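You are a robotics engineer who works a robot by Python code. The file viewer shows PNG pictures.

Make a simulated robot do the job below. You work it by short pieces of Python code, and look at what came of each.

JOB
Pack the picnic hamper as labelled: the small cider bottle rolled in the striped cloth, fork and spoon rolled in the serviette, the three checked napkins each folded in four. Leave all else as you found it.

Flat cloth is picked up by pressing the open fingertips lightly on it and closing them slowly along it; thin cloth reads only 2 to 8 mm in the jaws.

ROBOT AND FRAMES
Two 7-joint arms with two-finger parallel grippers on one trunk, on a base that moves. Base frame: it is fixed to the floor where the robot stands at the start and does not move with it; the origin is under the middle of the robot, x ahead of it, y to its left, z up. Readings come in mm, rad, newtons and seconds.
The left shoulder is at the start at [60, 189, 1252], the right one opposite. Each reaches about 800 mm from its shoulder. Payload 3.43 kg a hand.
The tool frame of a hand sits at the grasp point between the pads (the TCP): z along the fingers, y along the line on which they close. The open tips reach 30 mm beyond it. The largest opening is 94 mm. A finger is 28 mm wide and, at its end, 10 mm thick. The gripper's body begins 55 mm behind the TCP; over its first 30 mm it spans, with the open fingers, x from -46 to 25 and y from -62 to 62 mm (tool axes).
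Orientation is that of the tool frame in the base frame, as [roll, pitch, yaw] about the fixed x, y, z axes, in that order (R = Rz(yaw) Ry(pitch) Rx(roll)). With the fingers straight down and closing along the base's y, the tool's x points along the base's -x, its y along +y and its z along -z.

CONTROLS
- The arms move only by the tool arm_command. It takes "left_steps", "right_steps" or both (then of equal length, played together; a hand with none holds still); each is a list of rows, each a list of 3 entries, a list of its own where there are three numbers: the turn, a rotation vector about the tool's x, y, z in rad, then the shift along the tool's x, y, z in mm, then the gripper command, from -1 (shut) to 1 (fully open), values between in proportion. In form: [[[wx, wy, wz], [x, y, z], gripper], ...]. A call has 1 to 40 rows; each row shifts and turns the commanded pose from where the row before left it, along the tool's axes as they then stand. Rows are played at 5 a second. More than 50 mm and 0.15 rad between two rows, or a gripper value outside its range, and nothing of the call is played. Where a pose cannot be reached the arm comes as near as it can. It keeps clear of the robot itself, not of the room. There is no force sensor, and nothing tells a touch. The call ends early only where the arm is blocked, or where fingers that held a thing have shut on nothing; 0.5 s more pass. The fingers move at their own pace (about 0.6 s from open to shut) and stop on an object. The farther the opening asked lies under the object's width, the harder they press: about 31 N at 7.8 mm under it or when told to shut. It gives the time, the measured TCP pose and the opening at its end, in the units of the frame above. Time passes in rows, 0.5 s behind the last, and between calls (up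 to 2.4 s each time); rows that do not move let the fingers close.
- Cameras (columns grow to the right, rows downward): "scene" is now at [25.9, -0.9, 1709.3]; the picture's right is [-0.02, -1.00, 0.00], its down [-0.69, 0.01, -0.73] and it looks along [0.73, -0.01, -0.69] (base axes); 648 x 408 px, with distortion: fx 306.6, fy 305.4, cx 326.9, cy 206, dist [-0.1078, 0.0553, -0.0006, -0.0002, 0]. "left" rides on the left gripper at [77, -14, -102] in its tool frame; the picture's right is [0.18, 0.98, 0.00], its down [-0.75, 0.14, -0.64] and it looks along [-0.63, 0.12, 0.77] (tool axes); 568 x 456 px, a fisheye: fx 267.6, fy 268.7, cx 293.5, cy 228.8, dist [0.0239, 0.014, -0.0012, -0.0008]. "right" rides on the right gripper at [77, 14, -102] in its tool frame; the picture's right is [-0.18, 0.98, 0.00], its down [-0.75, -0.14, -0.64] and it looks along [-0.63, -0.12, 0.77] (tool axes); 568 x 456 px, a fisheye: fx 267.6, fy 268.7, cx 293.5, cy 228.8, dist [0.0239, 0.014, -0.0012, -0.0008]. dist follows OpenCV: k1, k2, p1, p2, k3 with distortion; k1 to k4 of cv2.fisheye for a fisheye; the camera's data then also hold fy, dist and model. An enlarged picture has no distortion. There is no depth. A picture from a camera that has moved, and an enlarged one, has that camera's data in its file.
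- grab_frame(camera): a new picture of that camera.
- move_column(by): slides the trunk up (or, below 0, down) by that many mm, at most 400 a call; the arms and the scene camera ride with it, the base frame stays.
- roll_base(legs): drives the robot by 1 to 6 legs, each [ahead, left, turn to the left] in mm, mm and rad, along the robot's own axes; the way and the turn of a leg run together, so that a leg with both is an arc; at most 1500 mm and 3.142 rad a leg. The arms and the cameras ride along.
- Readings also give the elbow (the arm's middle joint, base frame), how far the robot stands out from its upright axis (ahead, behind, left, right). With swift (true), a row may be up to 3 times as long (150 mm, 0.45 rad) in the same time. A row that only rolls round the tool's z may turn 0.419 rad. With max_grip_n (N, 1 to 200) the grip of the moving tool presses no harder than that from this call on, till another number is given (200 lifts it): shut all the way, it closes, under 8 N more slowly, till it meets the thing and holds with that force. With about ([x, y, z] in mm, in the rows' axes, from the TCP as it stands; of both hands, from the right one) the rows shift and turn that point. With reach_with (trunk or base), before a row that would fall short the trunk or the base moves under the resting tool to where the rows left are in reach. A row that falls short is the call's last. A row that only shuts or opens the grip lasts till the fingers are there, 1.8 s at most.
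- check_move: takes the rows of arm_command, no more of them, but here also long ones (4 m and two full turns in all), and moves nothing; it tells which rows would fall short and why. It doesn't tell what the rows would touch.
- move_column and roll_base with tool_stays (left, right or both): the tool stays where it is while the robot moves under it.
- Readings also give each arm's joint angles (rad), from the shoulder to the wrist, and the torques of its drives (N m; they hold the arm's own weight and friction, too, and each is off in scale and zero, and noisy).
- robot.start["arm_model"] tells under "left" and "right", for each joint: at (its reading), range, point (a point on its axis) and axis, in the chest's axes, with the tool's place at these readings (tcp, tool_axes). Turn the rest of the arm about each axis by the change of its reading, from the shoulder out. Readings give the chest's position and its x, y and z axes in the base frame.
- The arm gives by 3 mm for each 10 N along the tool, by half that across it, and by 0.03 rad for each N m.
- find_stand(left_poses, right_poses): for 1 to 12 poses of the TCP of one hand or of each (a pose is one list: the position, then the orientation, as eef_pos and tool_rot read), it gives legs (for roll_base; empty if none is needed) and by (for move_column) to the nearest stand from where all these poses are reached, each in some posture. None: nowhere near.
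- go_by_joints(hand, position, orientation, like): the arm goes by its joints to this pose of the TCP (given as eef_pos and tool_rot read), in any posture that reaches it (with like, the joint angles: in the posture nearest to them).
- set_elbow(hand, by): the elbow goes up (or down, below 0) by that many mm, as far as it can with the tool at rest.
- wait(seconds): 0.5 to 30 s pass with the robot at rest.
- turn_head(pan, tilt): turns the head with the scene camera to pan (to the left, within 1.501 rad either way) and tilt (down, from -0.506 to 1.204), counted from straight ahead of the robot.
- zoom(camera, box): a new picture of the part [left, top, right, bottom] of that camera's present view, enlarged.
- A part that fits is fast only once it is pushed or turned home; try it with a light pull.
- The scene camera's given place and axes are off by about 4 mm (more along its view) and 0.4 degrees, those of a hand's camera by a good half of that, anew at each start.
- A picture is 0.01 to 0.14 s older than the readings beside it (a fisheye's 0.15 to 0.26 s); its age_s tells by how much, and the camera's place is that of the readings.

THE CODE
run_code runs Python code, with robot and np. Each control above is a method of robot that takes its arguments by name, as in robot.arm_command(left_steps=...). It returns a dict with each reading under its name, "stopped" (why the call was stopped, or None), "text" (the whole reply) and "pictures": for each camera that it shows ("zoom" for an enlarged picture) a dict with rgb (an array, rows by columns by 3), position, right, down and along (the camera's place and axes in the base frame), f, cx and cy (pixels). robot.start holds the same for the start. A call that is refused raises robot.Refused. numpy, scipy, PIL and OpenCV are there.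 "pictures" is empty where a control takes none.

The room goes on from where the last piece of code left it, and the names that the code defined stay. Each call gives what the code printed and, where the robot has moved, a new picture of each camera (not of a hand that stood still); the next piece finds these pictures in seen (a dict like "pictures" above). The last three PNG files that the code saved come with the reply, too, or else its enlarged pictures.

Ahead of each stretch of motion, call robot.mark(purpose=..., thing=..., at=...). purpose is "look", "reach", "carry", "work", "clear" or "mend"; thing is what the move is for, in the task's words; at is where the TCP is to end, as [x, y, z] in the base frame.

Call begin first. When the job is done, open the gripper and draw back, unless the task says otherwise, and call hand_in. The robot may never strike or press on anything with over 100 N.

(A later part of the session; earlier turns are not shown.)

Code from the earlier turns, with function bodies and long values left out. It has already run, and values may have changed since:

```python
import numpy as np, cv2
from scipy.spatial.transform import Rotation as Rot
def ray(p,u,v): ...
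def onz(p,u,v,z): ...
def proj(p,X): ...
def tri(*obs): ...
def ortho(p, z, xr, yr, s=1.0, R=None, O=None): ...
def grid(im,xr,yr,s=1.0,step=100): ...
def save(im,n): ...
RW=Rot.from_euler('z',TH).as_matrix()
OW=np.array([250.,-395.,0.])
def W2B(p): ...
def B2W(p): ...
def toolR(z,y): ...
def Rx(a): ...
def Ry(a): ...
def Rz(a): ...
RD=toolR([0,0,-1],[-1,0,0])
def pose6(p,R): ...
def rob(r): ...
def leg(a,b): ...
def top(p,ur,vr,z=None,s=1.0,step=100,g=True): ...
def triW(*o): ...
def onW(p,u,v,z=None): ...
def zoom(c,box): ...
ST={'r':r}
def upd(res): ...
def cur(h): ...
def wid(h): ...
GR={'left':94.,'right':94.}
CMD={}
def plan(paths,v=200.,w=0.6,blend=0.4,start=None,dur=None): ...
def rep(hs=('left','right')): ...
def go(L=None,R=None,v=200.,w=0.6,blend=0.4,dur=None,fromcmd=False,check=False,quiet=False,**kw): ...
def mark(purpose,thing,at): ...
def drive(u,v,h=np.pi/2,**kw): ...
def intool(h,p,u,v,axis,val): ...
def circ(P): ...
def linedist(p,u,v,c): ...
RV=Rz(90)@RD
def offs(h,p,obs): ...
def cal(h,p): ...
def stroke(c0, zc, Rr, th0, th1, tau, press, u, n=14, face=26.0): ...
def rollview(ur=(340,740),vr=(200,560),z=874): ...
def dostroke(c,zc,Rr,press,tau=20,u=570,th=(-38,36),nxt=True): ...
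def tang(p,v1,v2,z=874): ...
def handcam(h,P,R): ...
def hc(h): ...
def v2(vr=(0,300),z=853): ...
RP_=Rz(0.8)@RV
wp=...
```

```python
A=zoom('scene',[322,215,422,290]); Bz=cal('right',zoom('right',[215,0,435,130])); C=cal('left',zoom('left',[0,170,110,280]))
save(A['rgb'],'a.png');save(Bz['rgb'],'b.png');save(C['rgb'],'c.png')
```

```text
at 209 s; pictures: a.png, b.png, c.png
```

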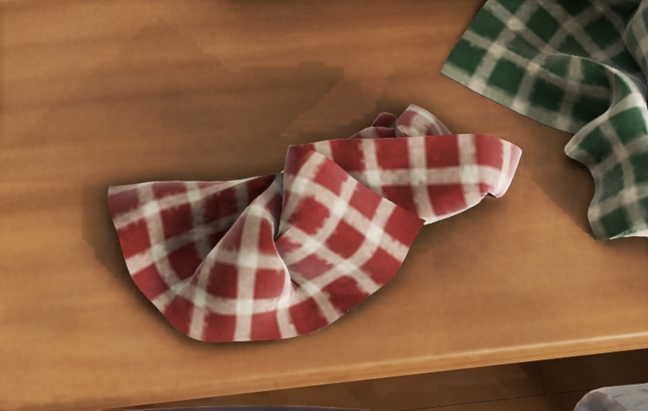

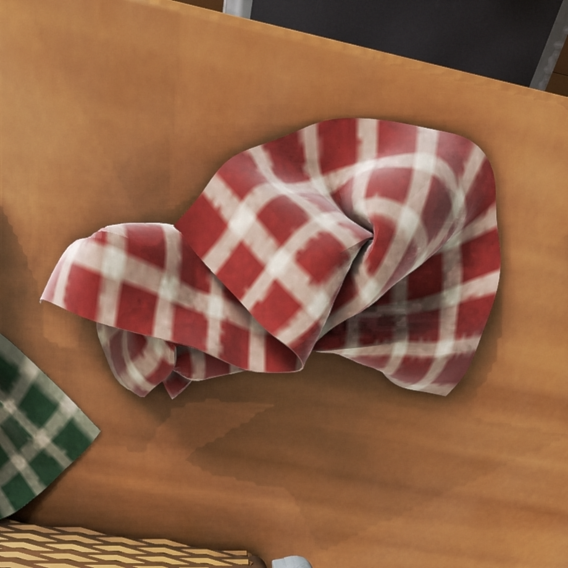

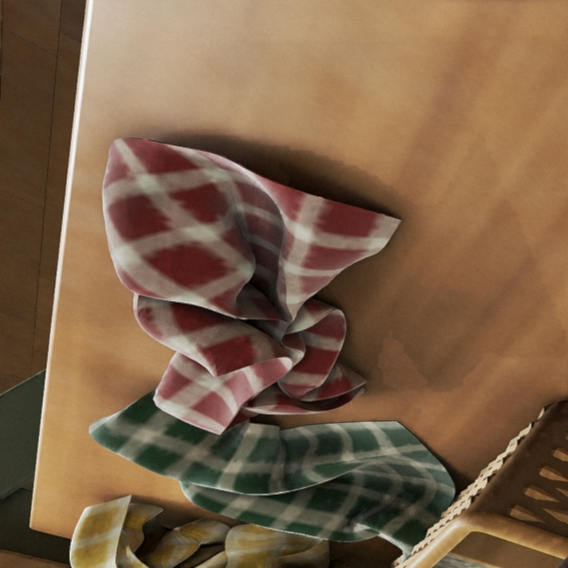

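```python
print('C1',triW((A,108,187),(Bz,446,396),(C,402,221)),triW((Bz,446,396),(C,402,221)))
print('C2',triW((A,424,220),(Bz,177,226)))
print('fold',triW((A,290,146),(Bz,301,371)))
print('C3',triW((A,521,150),(Bz,41,298)))
print('apex',triW((A,293,284),(Bz,372,238)))
for a,b in [((243,342),(424,126)),((197,338),(478,148)),((287,338),(367,118)),((318,330),(308,127)),((370,292),(253,150)),((398,270),(213,180)),((130,265),(500,268)),((160,310),(495,205))]: print('edge',triW((A,*a),(Bz,*b)))
print('x1',triW((A,364,228),(Bz,240,222)),'x2',triW((A,330,203),(Bz,275,262)))
```

```text
C1 (array([692.389, 113.885, 844.171]), [6.3, 5.0, 4.0]) (array([688.419, 116.586, 846.376]), [2.1, 2.1])
C2 (array([853.395,  68.484, 867.782]), [6.0, 6.0])
fold (array([786.875, 107.486, 895.193]), [5.8, 5.8])
C3 (array([917.012, 106.428, 854.114]), [6.0, 6.0])
apex (array([773.628,  49.31 , 869.826]), [16.1, 16.1])
edge (array([753.132,  18.538, 849.585]), [5.0, 5.0])
edge (array([729.188,  21.491, 855.75 ]), [5.2, 5.2])
edge (array([776.919,  19.671, 844.048]), [4.9, 4.9])
edge (array([797.767,  25.151, 829.319]), [2.9, 2.9])
edge (array([823.498,  38.202, 848.088]), [4.7, 4.7])
edge (array([839.905,  49.612, 846.335]), [5.7, 5.7])
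edge (array([700.533,  58.334, 866.244]), [2.6, 2.6])
edge (array([712.508,  36.981, 858.005]), [4.5, 4.5])
x1 (array([823.467,  64.343, 871.591]), [2.6, 2.6]) x2 (array([806.057,  75.027, 884.303]), [2.3, 2.3])
at 209 s; pictures: none, as the robot has not moved
```

```python
def cs(p):
    q=dict(p); q['position']=np.array(p['position'])-8*np.array(p['right']); return q
def sz(box): return cs(zoom('scene',box))
def hz(h,box): return cal(h,zoom(h,box))
for h in ('left','right'): CMD[h]=cur(h)
mark('reach','red napkin',[707,97,870])
RC=Rz(135)@RD
wp=[([740,110,980],Rz(110)@RD,38),([707,97,915],RC,38)]
go(R=wp,check=True)
r=go(R=wp,v=[200,100],w=0.68)
save(top(hc('right'),(640,800),(20,160),z=845,s=0.25,step=20),'c.png')
```

```text
19 rows; every row is in reach
right p=[706.8  96.9 915.3] z=[ 0. -0. -1.] y=[ 0.71 -0.71  0.  ] w=38.1 q=[-0.44  0.54  0.8   1.75 -0.05  0.05 -1.86] err=[-0.2 -0.1  0.3] rerr=[-0.1 -0.2 -0.1]
at 213 s; pictures: scene, right, c.png
```

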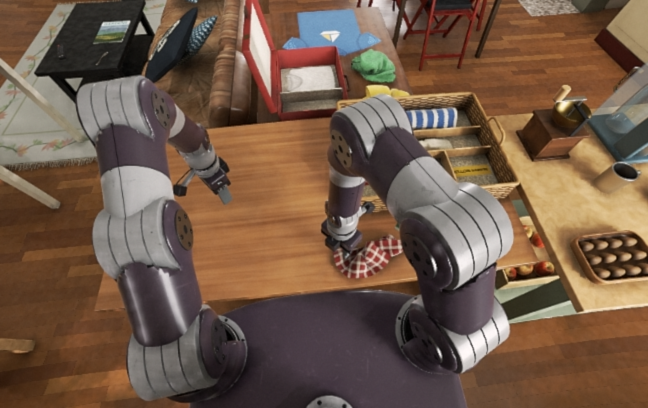

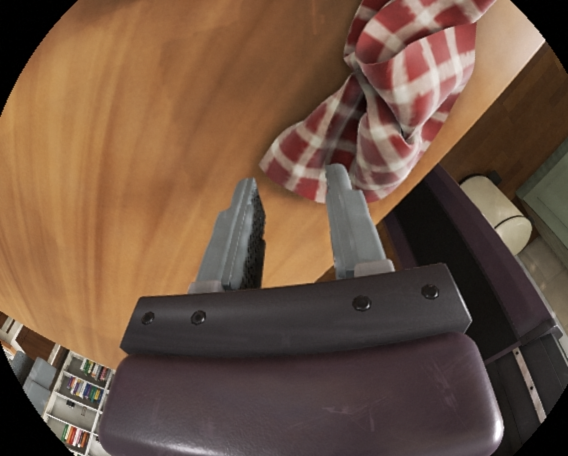

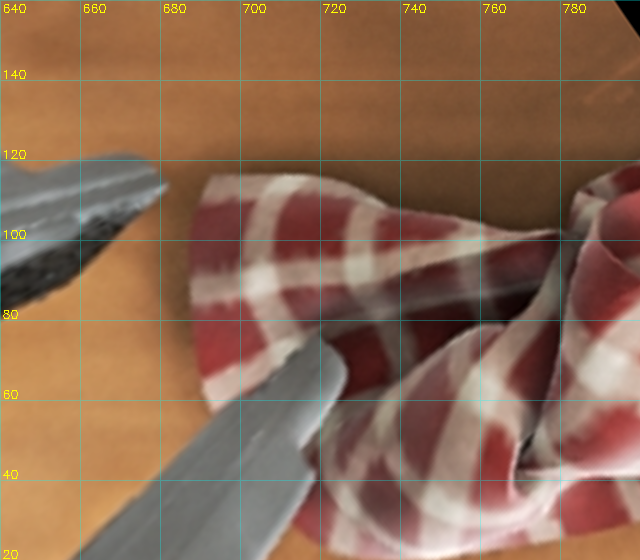

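```python
def press(h,p,R,w,zc,give=2.0):
    k={h[0].upper():[([p[0],p[1],zc+10],R,w),([p[0],p[1],zc-give],R,w)]}
    go(v=[60,25],fromcmd=True,blend=0.2,**k)
    return cur(h)[0][2]-CMD[h][0][2]
def pinch(h,shift=(0,0),t=1.2):
    p,R=CMD[h]; q=p+np.array([shift[0],shift[1],0])
    k={h[0].upper():[(q,R,0),(q,R,0)]}
    go(dur=[t,0.4],blend=0.2,fromcmd=True,max_grip_n=200,**k)
CMD['right']=cur('right')
e=press('right',(710,98),RC,37,870)
if 0.9<e<4.5:
    mark('work','red napkin',[710,98,869]); pinch('right')
```

```text
right p=[709.5  98.7 870.1] z=[ 0. -0. -1.] y=[ 0.71 -0.71  0.  ] w=35.2 q=[-0.42  0.61  0.96  1.54 -0.    0.03 -1.93] err=[-0.5  0.7  2.1] rerr=[-0.2 -0.1  0.1]
right p=[709.7  98.3 870.1] z=[-0. -0. -1.] y=[ 0.71 -0.71  0.  ] w=2.6 q=[-0.42  0.6   0.98  1.53  0.04  0.03 -1.98] err=[-0.3  0.3  2.1] rerr=[-0.1  0.   0. ]
at 224 s; pictures: scene, right
```

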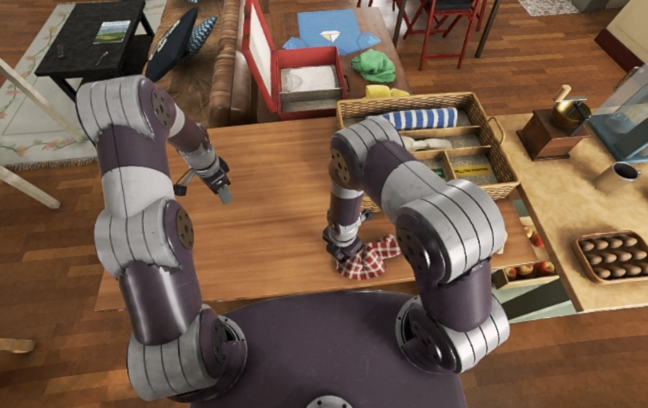

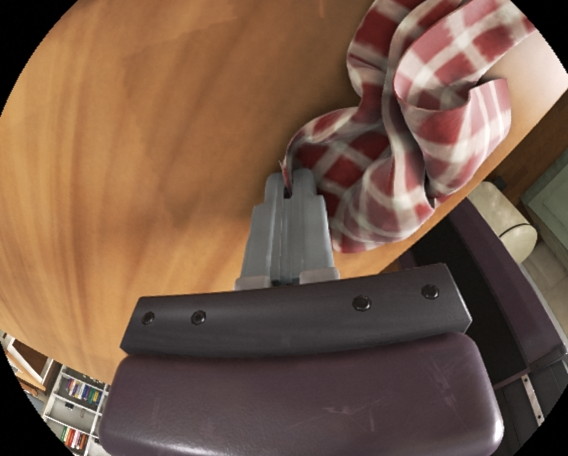

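```python
mark('work','red napkin',[640,200,1225])
RH=Rx(42)@RV
RLh=toolR([0.80,0.35,-0.5],[-0.4,0.92,0])   # left hand pointing at the napkin, camera on the near/left side
print(RLh[:,0])
Rp=[([712,100,960],RC,0),([690,140,1100],Rx(18)@Rz(112)@RD,0),([640,205,1228],RH,0)]
Lp=[([391,260,992],cur('left')[1],40),([395,220,1020],Rz(-75)@Rx(10)@RD,50),([410,170,1040],Rz(-70)@Rx(35)@RD,50)]
go(R=Rp,L=Lp,check=True,fromcmd=True)
r=go(R=Rp,L=Lp,v=[120,200,200],fromcmd=True)
```

```text
[-0.456 -0.198 -0.868]
14 rows; every row is in reach
left p=[ 408.8  170.1 1039.8] z=[ 0.54  0.2  -0.82] y=[-0.34  0.94  0.  ] w=50.6 q=[ 0.47  0.63  0.19  2.06  1.12  0.69 -2.73] err=[-1.2  0.1 -0.2] rerr=[ 0. -0. -0.]
right p=[ 641.2  204.3 1227.5] z=[-0.01  0.67 -0.75] y=[ 0.   -0.75 -0.67] w=2.2 q=[-0.67 -0.15  0.6   1.85 -1.11  0.48  0.03] err=[ 1.2 -0.7 -0.5] rerr=[-0.2  0.2  0.3]
at 228 s; pictures: scene, right, left
```

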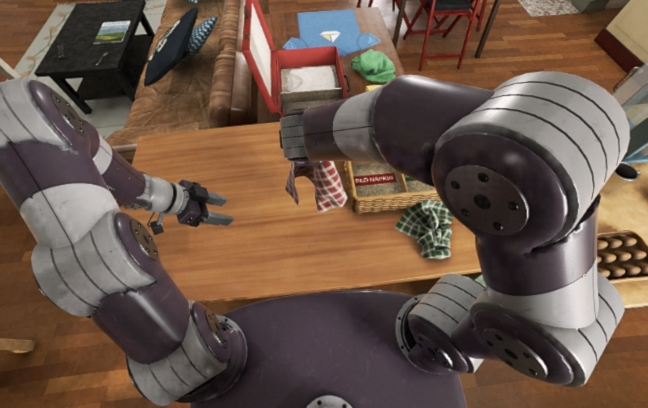

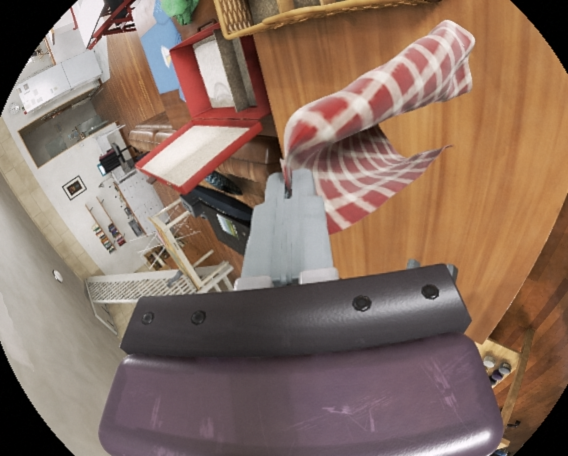

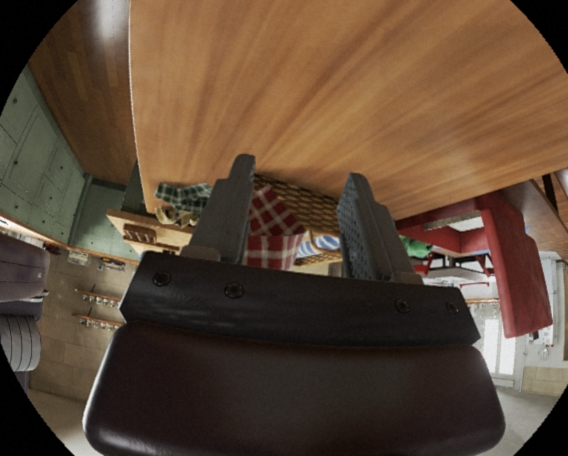

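```python
A=sz([265,140,375,225]); Bz=hz('right',[270,10,490,240]); C=hz('left',[225,165,335,275])
save(A['rgb'],'a.png');save(Bz['rgb'],'b.png');save(C['rgb'],'c.png')
```

```text
at 231 s; pictures: a.png, b.png, c.png
```

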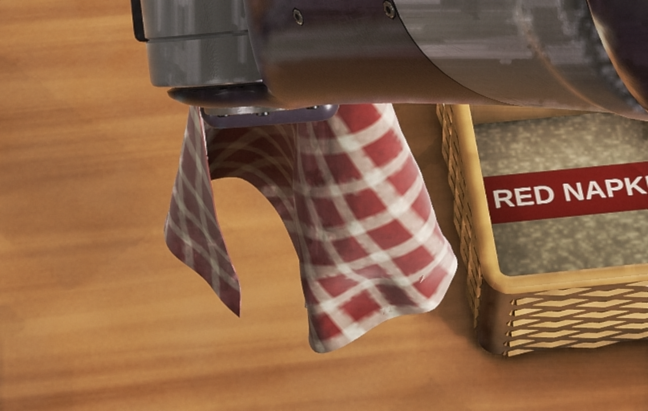

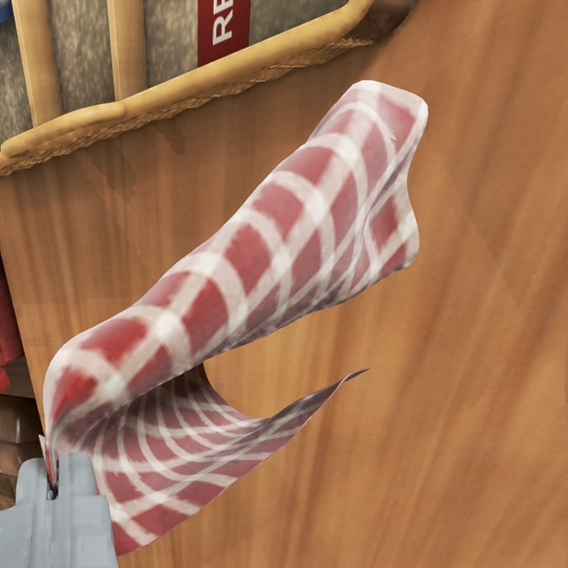

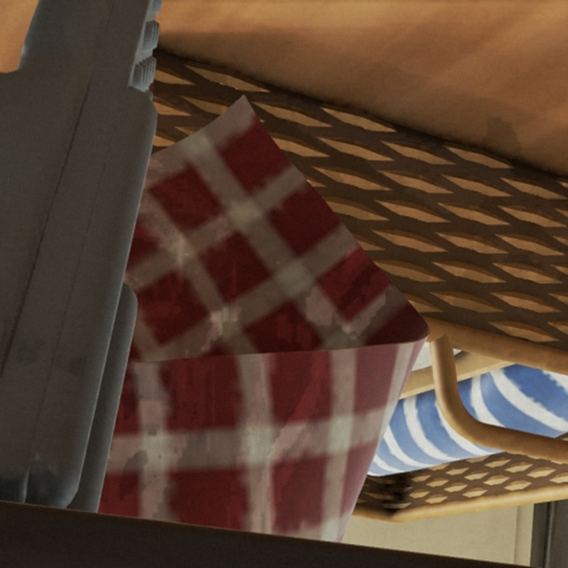

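```python
print('C2',triW((A,240,317),(Bz,369,369)))
print('bottom',triW((A,309,312),(C,244,96)))
print('wing bend',triW((A,165,238),(C,428,335)),triW((Bz,268,419),(C,428,335)))
print('right',triW((A,318,351),(Bz,412,264)),triW((A,437,305),(Bz,424,100)),triW((A,457,265),(Bz,365,81)))
X=triW((A,240,317),(Bz,369,369))[0]
print(proj(C,W2B(X)), np.linalg.norm(X-(cur('right')[0]+30*cur('right')[1][:,2])))
def ray_line(p,u,v,zs):
    return np.array([onW(p,u,v,z) for z in zs])
print(ray_line(A,165,238,[950,970,990]))
print(ray_line(A,190,112,[1050,1080,1110]))
print(ray_line(Bz,150,545,[1050,1080,1110,1140]))
print(ray_line(C,428,335,[950,970,990]))
```

```text
C2 (array([ 615.765,  172.025, 1005.081]), [1.9, 1.9])
bottom (array([652.704, 238.274, 904.405]), [6.0, 6.0])
wing bend (array([569.643, 254.673, 987.316]), [13.3, 13.3]) (array([561.899, 244.173, 989.67 ]), [18.2, 18.2])
right (array([656.682, 172.63 , 959.673]), [1.6, 1.6]) (array([723.765, 181.703, 985.992]), [1.1, 1.1]) (array([736.422, 205.468, 988.435]), [0.3, 0.3])
[[-19.333 331.461]] 208.30034052182958
[[570.62  263.946 950.   ]
 [572.5   250.782 970.   ]
 [574.38  237.617 990.   ]]
[[ 595.915  278.528 1050.   ]
 [ 597.985  254.988 1080.   ]
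 [ 600.054  231.448 1110.   ]]
[[ 467.588  293.023 1050.   ]
 [ 499.331  272.144 1080.   ]
 [ 531.075  251.264 1110.   ]
 [ 562.818  230.384 1140.   ]]
[[704.672 346.275 950.   ]
 [642.399 309.897 970.   ]
 [580.125 273.52  990.   ]]
at 231 s; pictures: none, as the robot has not moved
```

```python
mark('reach','red napkin',[560,290,1015])
RA=Rz(0)@Rx(72)@RD
Rp=[([620,250,1228],RH,0),([595,310,1228],Rz(-5)@RH,0),([590,330,1228],Rz(-8)@RH,0)]
Lp=[([440,150,1040],Rz(-40)@Rx(45)@RD,54),([520,170,1040],Rz(-10)@Rx(65)@RD,56),([558,205,1040],RA,56)]
go(R=Rp,L=Lp,check=True,fromcmd=True)
```

```text
14 rows; left hand would fall short: row 9, 10, 11, 12, 13, 14 (row 9: joint 2, 7 at its end (1 is at the shoulder); short by 15.0 mm and 0.105 rad; another posture of the arm reaches the last pose; with reach_with the robot looks for a place from which the rows are in reach)
at 231 s; pictures: scene
```

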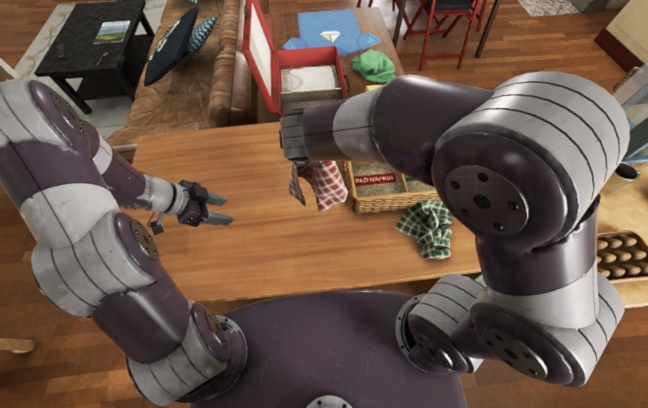

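```python
from scipy.optimize import least_squares
AM=robot.start['arm_model']
def fk(h,q,full=False):
    m=AM[h]; R=np.eye(3); t=np.zeros(3); pts=[]
    for i in range(7):
        a=np.array(m['axis'][i]);p=np.array(m['point'][i]); pts.append(R@p+t)
        Ri=Rot.from_rotvec(a/np.linalg.norm(a)*(q[i]-m['at'][i])).as_matrix()
        t=R@(p-Ri@p)+t; R=R@Ri
    C=np.array(ST['r']['chest axes']).T; o=np.array(ST['r']['chest position'])
    P=B2W(C@(R@np.array(m['tcp'])+t)+o); Rr=RW.T@C@R@np.array(m['tool_axes']).T
    if full: return P,Rr,[B2W(C@x+o) for x in pts]
    return P,Rr
def qnow(h): return np.array(ST['r'][h+'_joint angles'])
def ik(h,P,R,q0,wreg=3.0):
    lo,hi=np.array(AM[h]['range']).T
    def f(q):
        p,r_=fk(h,q); return np.r_[p-P,200*Rot.from_matrix(r_@R.T).as_rotvec(),wreg*(q-q0)]
    s=least_squares(f,np.clip(q0,lo+1e-3,hi-1e-3),bounds=(lo,hi)); return s.x,float(np.linalg.norm(s.fun[:6]))
def shoulder(h): return fk(h,qnow(h),True)[2][1]
for h in ('left','right'): print(fk(h,qnow(h))[0],cur(h)[0],shoulder(h))
q,e=ik('left',np.array([558,205,1040.]),RA,np.array([-0.5,0.3,0.8,1.9,0,-1.0,0])); print(q,e,np.array(fk('left',q,True)[2]).round(0))
```

```text
[ 409.271  168.953 1041.18 ] [ 408.767  170.105 1039.8  ] [ 452.643 -171.049 1251.079]
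[ 641.693  202.474 1228.766] [ 641.213  204.265 1227.5  ] [ 830.256 -168.983 1251.281]
[-0.532  0.439  1.038  1.864  0.504 -1.429  0.1  ] 0.05998968418546988 [[ 453. -171. 1151.]
 [ 453. -171. 1251.]
 [ 486. -113. 1395.]
 [ 567.   27. 1375.]
 [ 576.   41. 1284.]
 [ 558.   10. 1103.]
 [ 558.   77. 1082.]]
at 231 s; pictures: none, as the robot has not moved
```

```python
r=go(R=[([600,290,1228],Rz(-3)@RH,0),([585,340,1228],Rz(-8)@RH,0)],v=120,fromcmd=True)
def gj(h,P,R,like):
    ps=pose6(P,R); res=upd(robot.go_by_joints(hand=h,position=ps[:3],orientation=ps[3:],like=[float(x) for x in like])); CMD[h]=cur(h); rep([h]); return res
r=gj('left',[548,205,1040],RA,q)
```

```text
right p=[ 586.   338.8 1227.2] z=[ 0.09  0.66 -0.74] y=[-0.1  -0.74 -0.67] w=2.2 q=[-0.61  0.44  0.31  1.35 -0.86  0.64 -0.21] err=[ 1.  -1.2 -0.8] rerr=[-0.   0.2  0.3]
left p=[ 548.7  205.2 1040.2] z=[ 0.    0.95 -0.31] y=[-1.  0. -0.] w=50.6 q=[-0.5   0.4   1.06  1.88  0.47 -1.44  0.1 ] err=[0. 0. 0.] rerr=[0. 0. 0.]
at 237 s; pictures: scene, right, left
```

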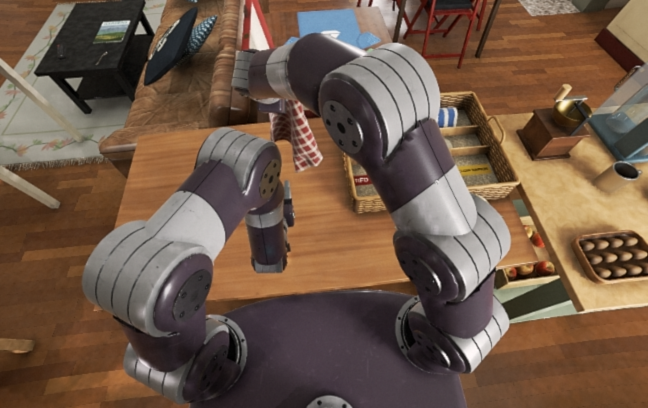

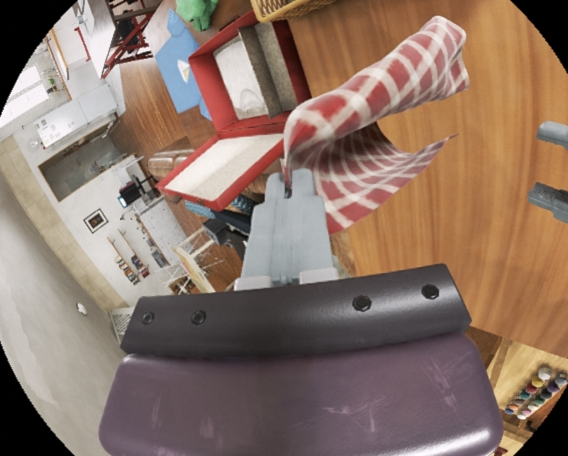

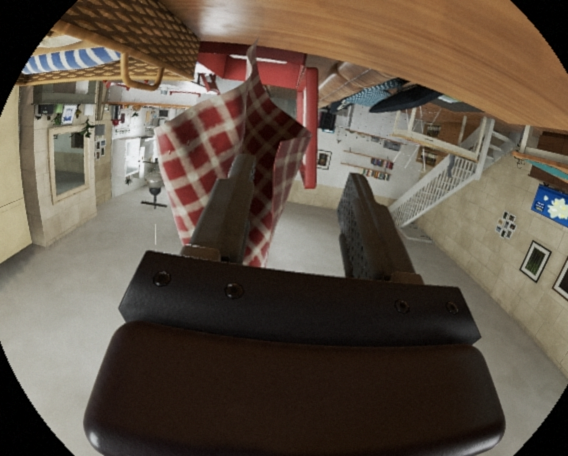

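```python
Bz=hz('right',[330,90,490,250]); C=hz('left',[215,85,345,215])
save(Bz['rgb'],'b.png');save(C['rgb'],'c.png')
```

```text
at 237 s; pictures: b.png, c.png
```

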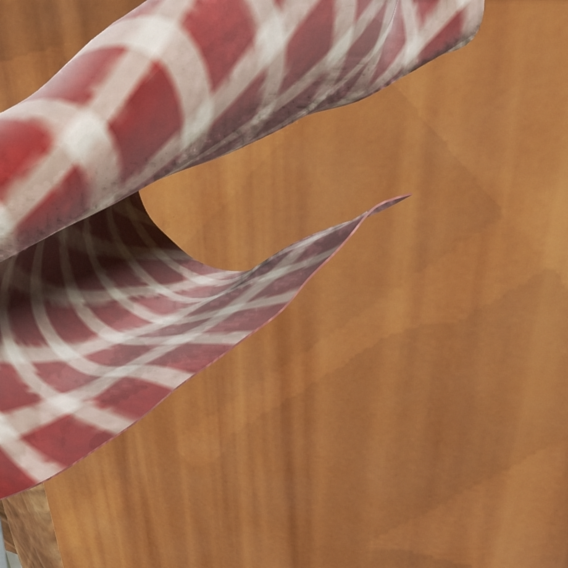

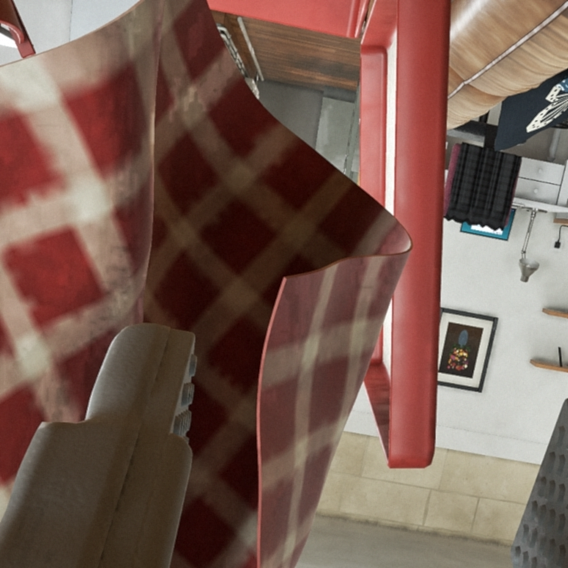

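```python
def curve(p1,pts1,p2,pts2):
    pts2=np.array(pts2,float); dense=np.vstack([np.linspace(pts2[i],pts2[i+1],25) for i in range(len(pts2)-1)])
    for a in pts1:
        best=min((triW((p1,*a),(p2,*b)) for b in dense),key=lambda x:x[1][0]); print(a,best[0].round(0),best[1])
X,e=triW((C,283,277),(Bz,411,195)); print(X,e)
curve(C,[(268,325),(259,380),(257,450),(258,540)],Bz,[(411,195),(365,217),(330,258),(280,313),(190,378),(60,470)])
curve(C,[(320,268),(355,258),(400,254)],Bz,[(411,195),(365,213),(300,240),(245,270),(200,263)])
```

```text
[ 563.128  306.397 1013.806] [1.0, 1.0]
(268, 325) [ 566.  304. 1023.] [0.2, 0.2]
(259, 380) [ 566.  309. 1035.] [0.0, 0.0]
(257, 450) [ 564.  313. 1052.] [0.1, 0.1]
(258, 540) [ 561.  316. 1074.] [0.1, 0.1]
(320, 268) [ 556.  318. 1011.] [0.0, 0.0]
(355, 258) [ 548.  336. 1008.] [0.0, 0.0]
(400, 254) [ 534.  372. 1007.] [0.0, 0.0]
at 237 s; pictures: none, as the robot has not moved
```

```python
RA2=Rz(10)@Rx(78)@RD
zt=RA2[:,2]; tip=np.array([555,331,1026.]); G=tip-30*zt
mark('reach','red napkin',G)
wp=[(G-52*zt,RA2,54),(G,RA2,54)]
go(L=wp,check=True,fromcmd=True)
r=go(L=wp,v=[90,60],fromcmd=True)
```

```text
5 rows; every row is in reach
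left p=[ 560.3  301.7 1031.9] z=[-0.17  0.96 -0.21] y=[-0.99 -0.17 -0.  ] w=53.7 q=[-0.48  0.65  0.9   1.52  0.66 -1.3  -0.04] err=[ 0.2 -0.4 -0.3] rerr=[-0.3 -0.1 -0.1]
at 240 s; pictures: scene, left
```

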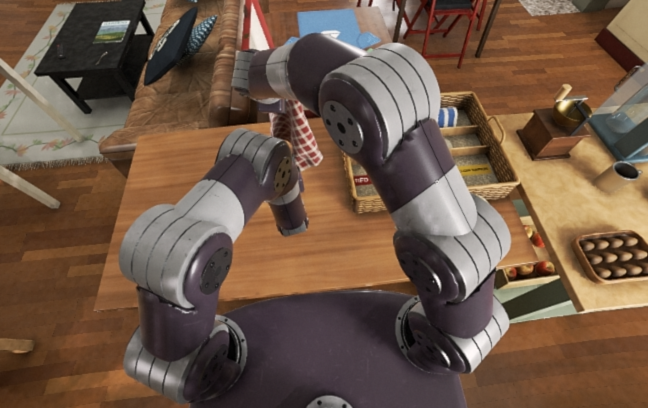

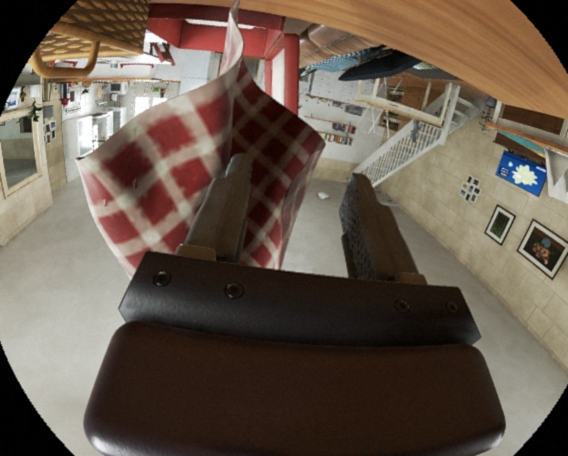

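```python
pinch('left',t=0.8)
save(hz('right',[270,60,560,300])['rgb'],'b.png')
```

```text
left p=[ 560.3  302.1 1032.7] z=[-0.17  0.96 -0.21] y=[-0.99 -0.17  0.  ] w=1.8 q=[-0.48  0.65  0.9   1.52  0.66 -1.31 -0.04] err=[0.2 0.  0.5] rerr=[-0.2  0.1 -0.1]
at 243 s; pictures: scene, left, b.png
```

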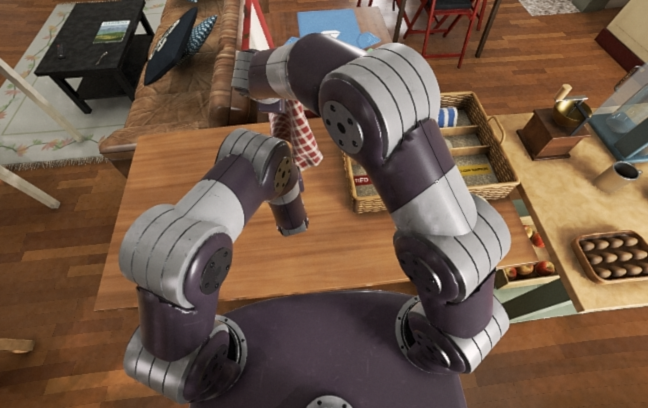

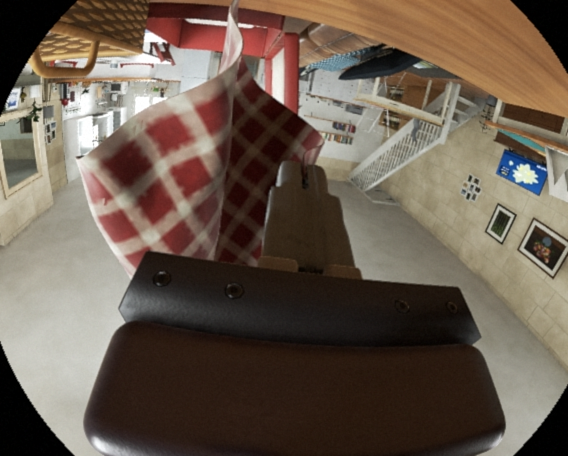

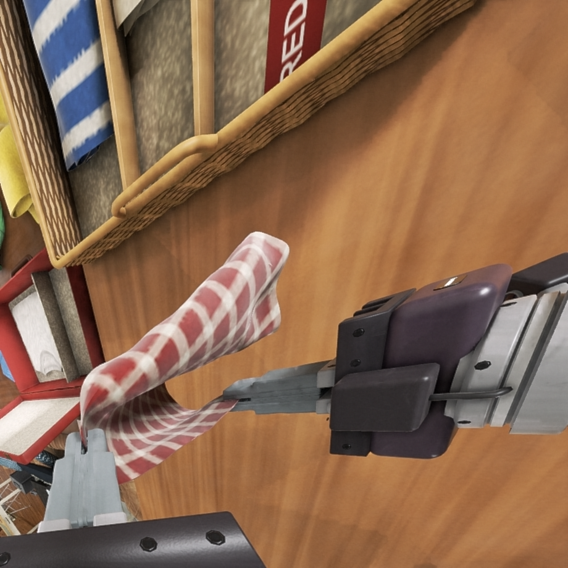

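```python
def lean(az,tilt):
    a=np.radians(az); return Rot.from_rotvec(np.radians(tilt)*np.array([np.sin(a),-np.cos(a),0])).as_matrix()
def radaz(h,tip):
    s=SH[h]; return np.degrees(np.arctan2(tip[1]-s[1],tip[0]-s[0]))
def mk(h,tip,tilt,yaw,w,daz=0):
    R=lean(radaz(h,tip)+daz,tilt)@Rz(yaw)@RD; return (np.array(tip,float)-30*R[:,2],R,w)
def tipof(h,cmd=True):
    p,R=CMD[h] if cmd else cur(h); return p+30*R[:,2]
def params(h):
    p,R=CMD[h]; tip=p+30*R[:,2]; z=R[:,2]; tilt=np.degrees(np.arccos(np.clip(-z[2],-1,1)))
    az=np.degrees(np.arctan2(z[1],z[0])) if tilt>2 else radaz(h,tip)
    M=lean(az,tilt).T@R@RD.T; yaw=np.degrees(np.arctan2(M[1,0],M[0,0])); daz=(az-radaz(h,tip)+180)%360-180
    if abs(daz)>120: daz=(daz+360)%360-180; tilt=-tilt
    if h=='right' and yaw<-150: yaw+=360
    if h=='left' and yaw>150: yaw-=360
    return np.r_[tip,tilt,yaw,GR[h],daz]
def gop(L=None,R=None,n=3,v=150,dur=None,**kw):
    # waypoints: (u,v,z of fingertips, tilt, yaw, opening[, azimuth offset of the lean from the arm's plane])
    global SH; SH={h:shoulder(h) for h in ('left','right')}
    out={}
    for h,W in (('left',L),('right',R)):
        if not W: continue
        K=[params(h)]+[np.r_[w,0][:7].astype(float) for w in W]; l=[]
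        for a,b in zip(K[:-1],K[1:]):
            for f in np.arange(1,n+1)/n:
                c=a+(b-a)*f; l.append(mk(h,c[:3],c[3],c[4],c[5],c[6]))
        out[h[0].upper()]=l
    m=len(L or R); vs=np.repeat(v if hasattr(v,'__len__') else [v]*m,n); ds=None if dur is None else np.repeat(np.array(dur)/n,n)
    return go(v=list(vs),dur=ds,fromcmd=True,**out,**kw)
def plan(paths,v=200.,w=0.6,blend=0.4,start=None,dur=None,_p=plan): return _p(paths,v,w,blend,start,dur)
SH={h:shoulder(h) for h in ('left','right')}
print(params('left'),params('right'))
Lp=[(495,295,1055,62,-15,0,0),(458,230,1098,32,-55,0,0),(451,175,1118,6,-90,0,0)]
Rp=[(608,305,1185,34,85,0,-20),(635,235,1138,20,88,0,0),(639,175,1118,8,90,0,0)]
mark('work','red napkin',[451,175,1148])
gop(L=Lp,R=Rp,check=True)
```

```text
[ 555.     331.    1026.      78.      10.       0.      21.442] [ 587.794  359.879 1205.706   42.      82.       0.     -32.745]
20 rows; every row is in reach
at 243 s; pictures: scene
```

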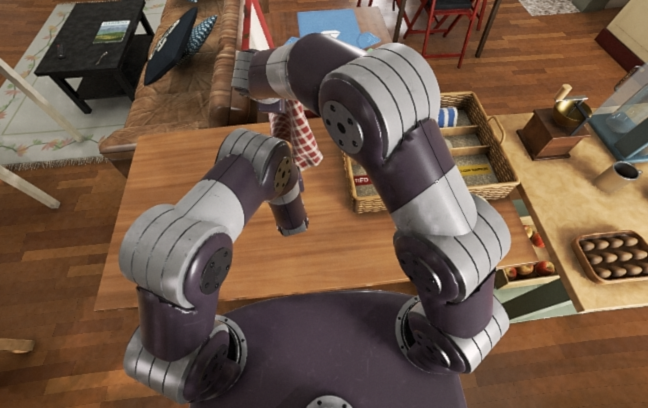

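```python
r=gop(L=Lp,R=Rp)
print(np.linalg.norm(tipof('left',0)-tipof('right',0)))
```

```text
left p=[ 450.7  171.5 1147.7] z=[ 0.    0.11 -0.99] y=[-0.    0.99  0.11] w=1.8 q=[ 0.    0.1   0.35  1.98  0.    0.59 -1.58] err=[-0.4 -0.4 -0.1] rerr=[ 0.2 -0.2  0.1]
right p=[ 643.   170.  1147.3] z=[-0.07  0.13 -0.99] y=[-0.01 -0.99 -0.12] w=2.2 q=[-0.5   0.23  0.3   1.86 -0.    0.61 -1.06] err=[ 2.  -1.3 -0.4] rerr=[ 0.2 -0.  -0.1]
190.26689336126532
at 248 s; pictures: scene, right, left
```

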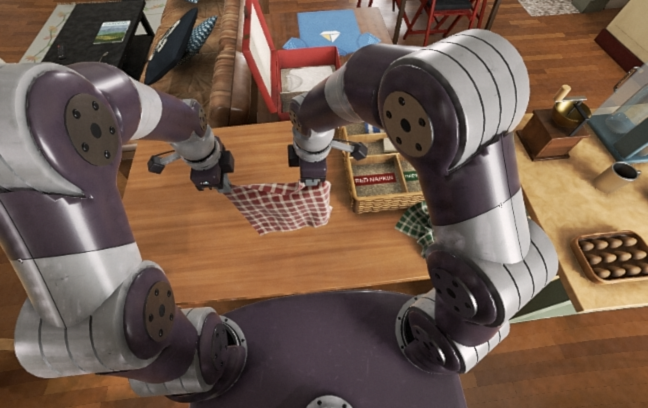

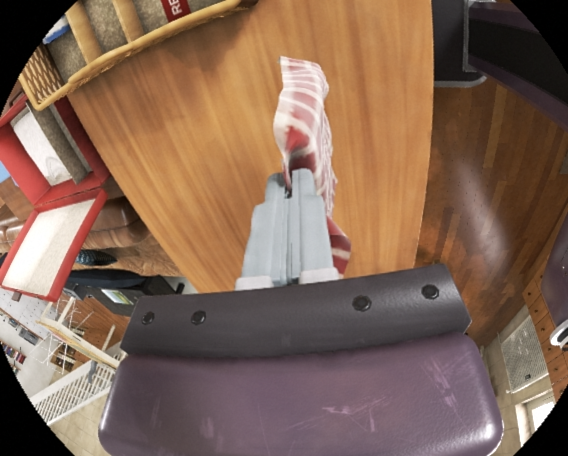

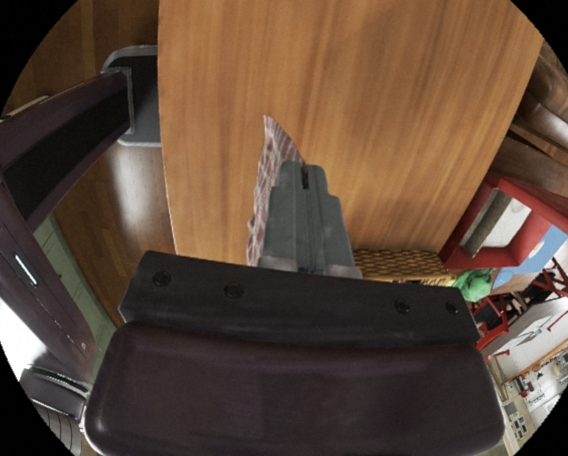

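```python
A=sz([210,165,350,250]); save(A['rgb'],'a.png')
def onV(p,u,v,vv):
    o,d=ray(p,u,v);o=B2W(o);d=RW.T@d;return o+d*(vv-o[1])/d[1]
def front(p,ur,zr,vv,s=0.5):
    us=np.arange(ur[0],ur[1],s); zs=np.arange(zr[1],zr[0],-s); Z_,U=np.meshgrid(zs,us,indexing='ij')
    P=np.stack([U.ravel(),np.full(U.size,float(vv)),Z_.ravel()],1)@RW.T+OW; uv=proj(p,P).astype(np.float32)
    im=cv2.remap(np.ascontiguousarray(p['rgb']),uv[:,0].reshape(U.shape),uv[:,1].reshape(U.shape),cv2.INTER_CUBIC)
    for u in range(int(ur[0]//50+1)*50,int(ur[1]),50): c=int((u-ur[0])/s);cv2.line(im,(c,0),(c,10),(0,255,255));cv2.putText(im,str(u),(c+2,20),0,.4,(255,255,0))
    for z in range(int(zr[0]//50+1)*50,int(zr[1]),50): c=int((zr[1]-z)/s);cv2.line(im,(0,c),(10,c),(0,255,255));cv2.putText(im,str(z),(12,c+4),0,.4,(255,255,0))
    return im
save(front(A,(400,720),(840,1170),172),'b.png')
Bz=hz('right',[250,40,380,290]);save(Bz['rgb'],'c.png')
```

```text
at 249 s; pictures: a.png, b.png, c.png
```

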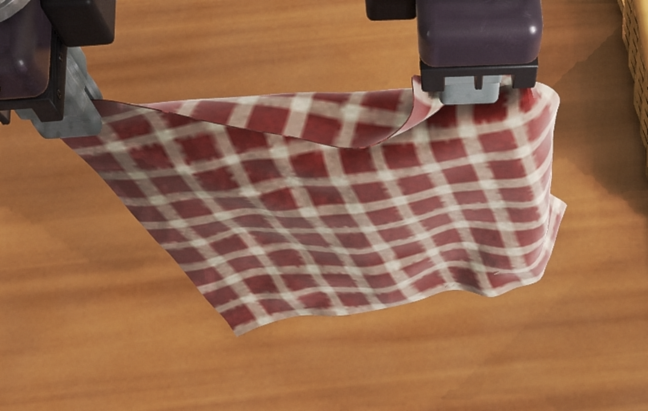

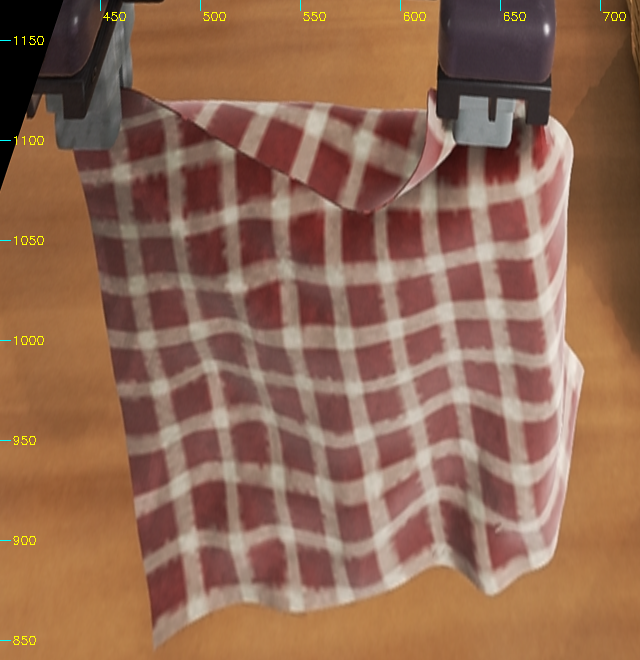

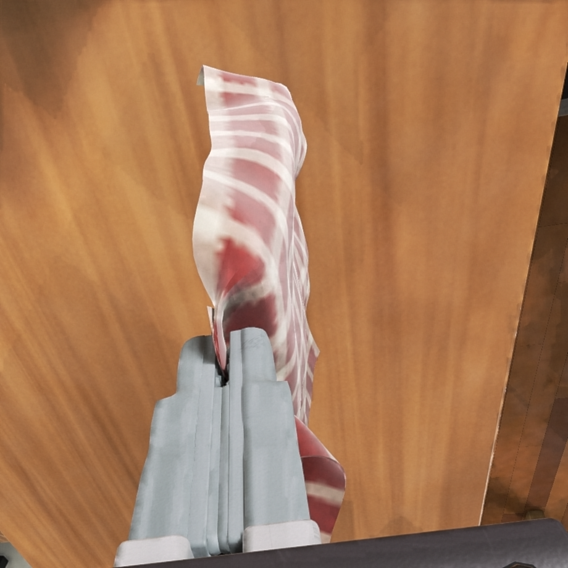

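```python
Lp=[(440,175,1116,6,-90,0,0)]
Rp=[(651,175,1118,36,90,0,60)]
gop(L=Lp,R=Rp,check=True)
r=gop(L=Lp,R=Rp,v=60)
A=sz([200,165,360,250]); save(A['rgb'],'a.png'); save(front(A,(400,720),(840,1170),172),'b.png')
```

```text
8 rows; every row is in reach
left p=[ 442.4  172.6 1145.7] z=[ 0.   0.1 -1. ] y=[-0.   1.   0.1] w=1.8 q=[ 0.03  0.12  0.35  1.97  0.01  0.6  -1.61] err=[ 2.3  0.7 -0.1] rerr=[-0.3 -0.3  0.1]
right p=[ 669.   173.3 1141.6] z=[-0.6   0.03 -0.8 ] y=[-0.01 -1.   -0.03] w=2.2 q=[-0.11  0.13  0.58  1.81  1.    0.78 -2.25] err=[ 0.4 -0.9 -0.7] rerr=[ 0.5  0.8 -0.1]
at 251 s; pictures: scene, right, left, a.png, b.png
```

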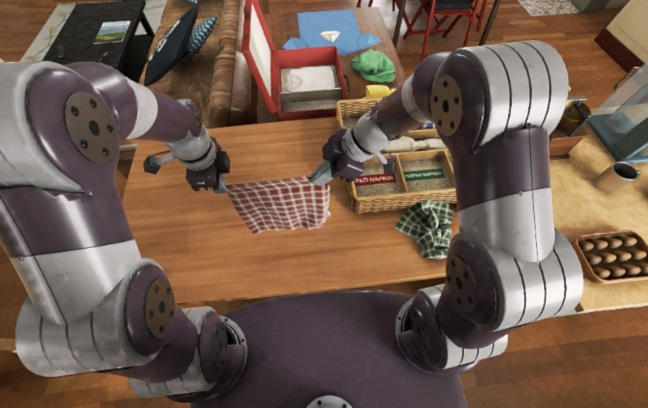

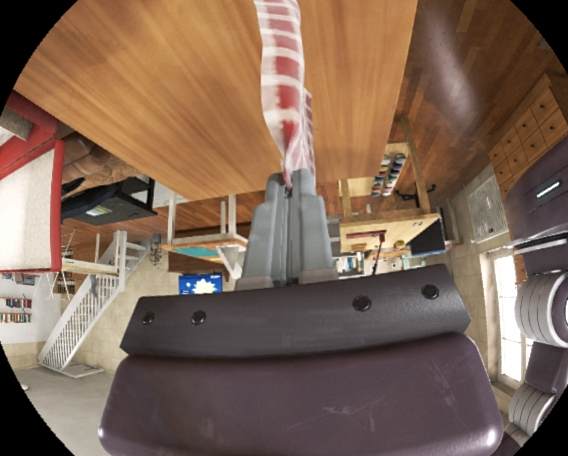

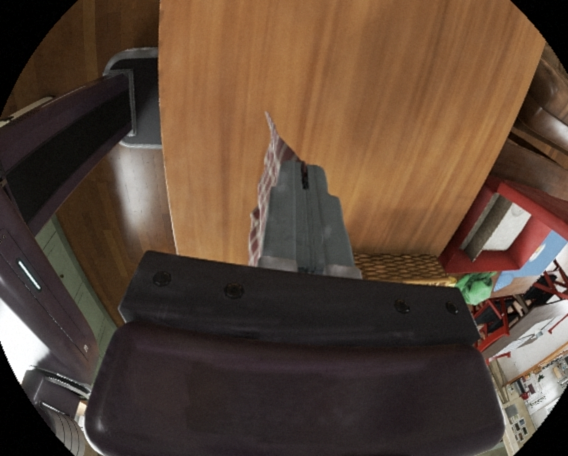

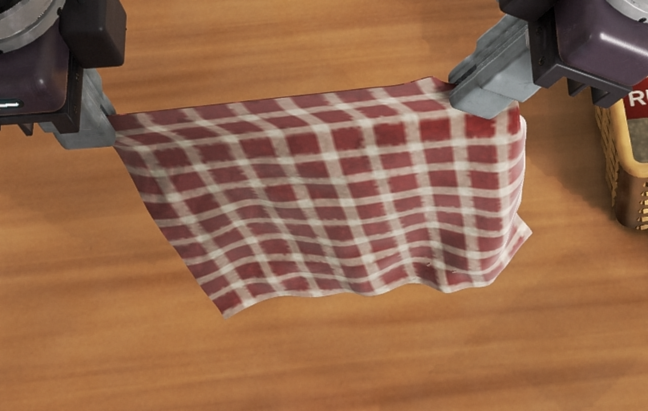

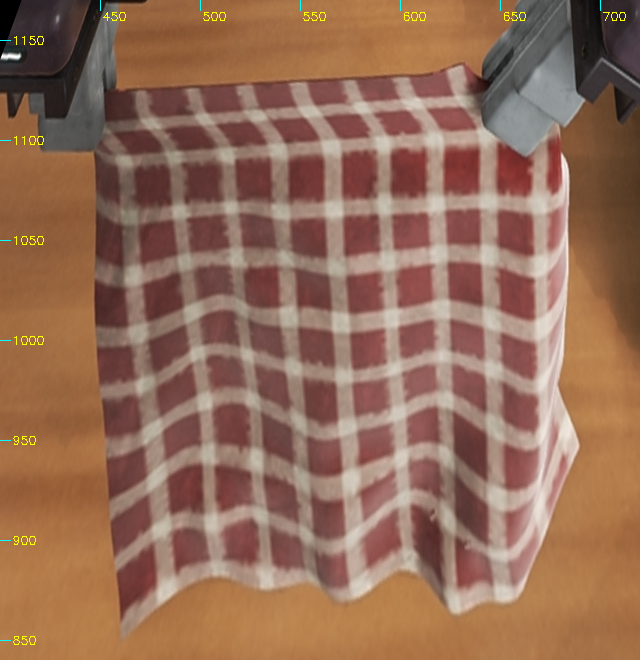

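```python
mark('work','red napkin',[378,350,958])
path=[(160,1112),(172,1088),(245,1010),(315,948),(352,930)]
Lp=[(446,175,1116,6,-90,0,0)]+[(378,v,z,t,-90,0,0) for (v,z),t in zip(path,[5,4,2,0,0])]
Rp=[(649,175,1118,36,90,0,60)]+[(581,v,z+4,t,90,0,d) for (v,z),t,d in zip(path,[35,34,32,30,30],[55,55,58,62,64])]
gop(L=Lp,R=Rp,check=True,n=1)
r=gop(L=Lp,R=Rp,v=[40,90,70,110,110,70],n=1)
def tv(ur=(330,700),vr=(80,400),z=843,s=0.5,box=None,name='a.png'):
    if box is None:
        p=robot.grab_frame(camera='scene')['pictures']['scene']
        uv=proj(p,[W2B([u,v,z]) for u in ur for v in vr]); box=[max(0,uv[:,0].min()-4),max(0,uv[:,1].min()-4),min(648,uv[:,0].max()+4),min(408,uv[:,1].max()+4)]
    Z=sz(box); save(top(Z,ur,vr,z=z,s=s,step=50),name); return Z
A=tv()
```

```text
14 rows; every row is in reach
left p=[378.1 352.5 959.2] z=[-0.  0. -1.] y=[0. 1. 0.] w=1.8 q=[ 0.14  1.12  0.19  1.03 -0.    0.8  -1.71] err=[ 0.1  0.5 -0.8] rerr=[ 0.2  0.1 -0. ]
right p=[596.2 351.5 959.3] z=[-0.51  0.01 -0.86] y=[-0.   -1.   -0.01] w=2.2 q=[-0.24  1.19  0.27  0.86  0.73  0.83 -1.83] err=[ 0.2 -0.4 -0.7] rerr=[0.2 0.5 0. ]
at 256 s; pictures: scene, right, left, a.png
```

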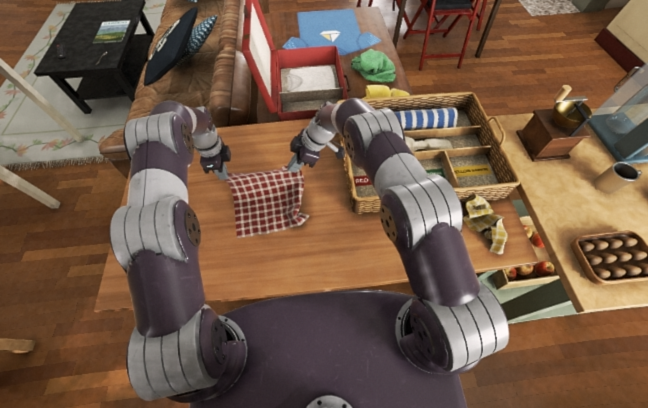

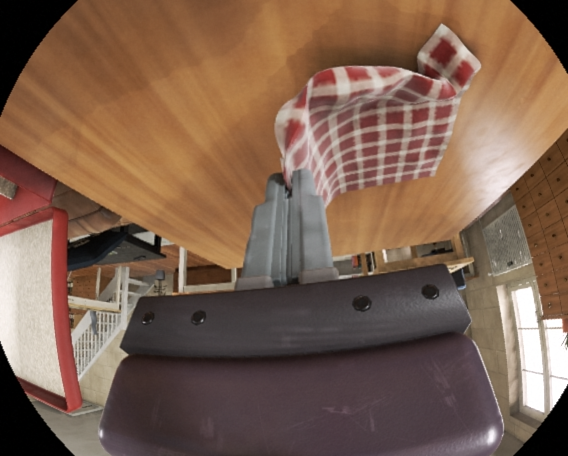

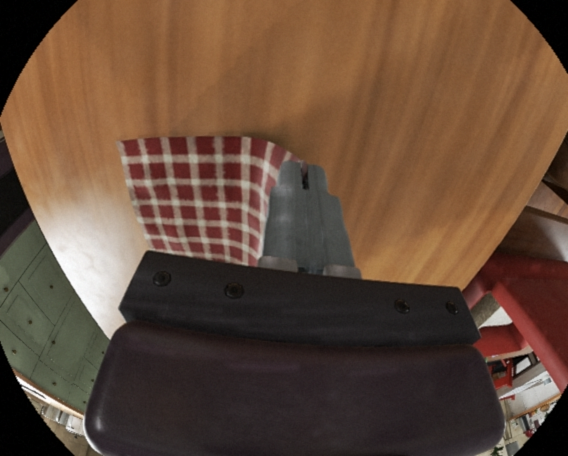

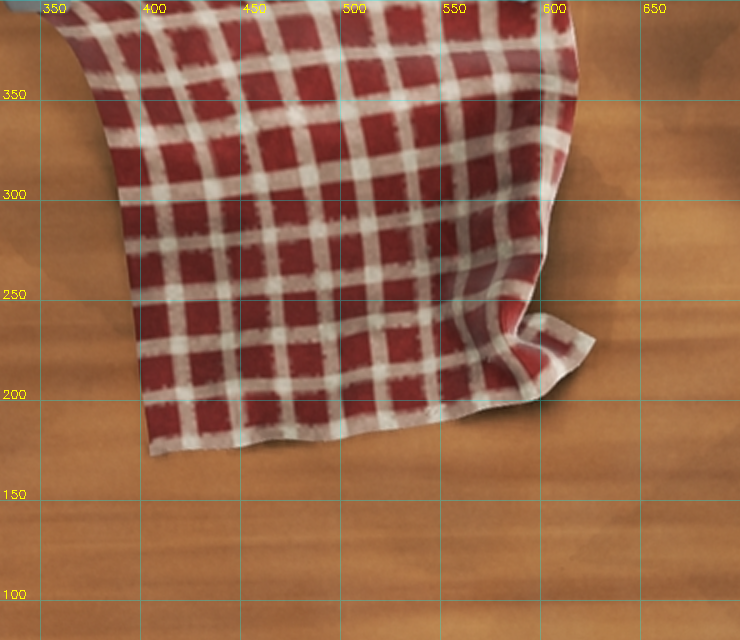

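```python
mark('mend','red napkin',[378,380,958])
Lp=[(378,300,1020,4,-90,0,0),(378,300,1040,6,-90,0,0),(378,350,965,4,-90,0,0),(378,385,928,6,-90,0,0)]
Rp=[(581,300,1024,24,60,0,50),(581,300,1044,20,35,0,40),(581,348,967,16,35,0,50),(581,381,930,14,38,0,50)]
gop(L=Lp,R=Rp,check=True,n=1)
r=gop(L=Lp,R=Rp,v=[110,60,100,70],n=1)
A=tv(vr=(120,440))
```

```text
15 rows; every row is in reach
left p=[379.3 382.2 957.3] z=[-0.02  0.1  -0.99] y=[-0.    0.99  0.1 ] w=1.8 q=[ 0.13  1.16  0.18  0.96 -0.01  0.74 -1.7 ] err=[ 0.9  0.3 -0.5] rerr=[-0.1  0.3  0.1]
right p=[587.4 379.3 958.4] z=[-0.24  0.06 -0.97] y=[-0.77 -0.62  0.15] w=2.2 q=[-0.35  1.38  0.04  0.71  0.26  0.89 -0.46] err=[-0.6  0.2 -0.7] rerr=[-0.2  0.3 -0.1]
at 260 s; pictures: scene, right, left, a.png
```

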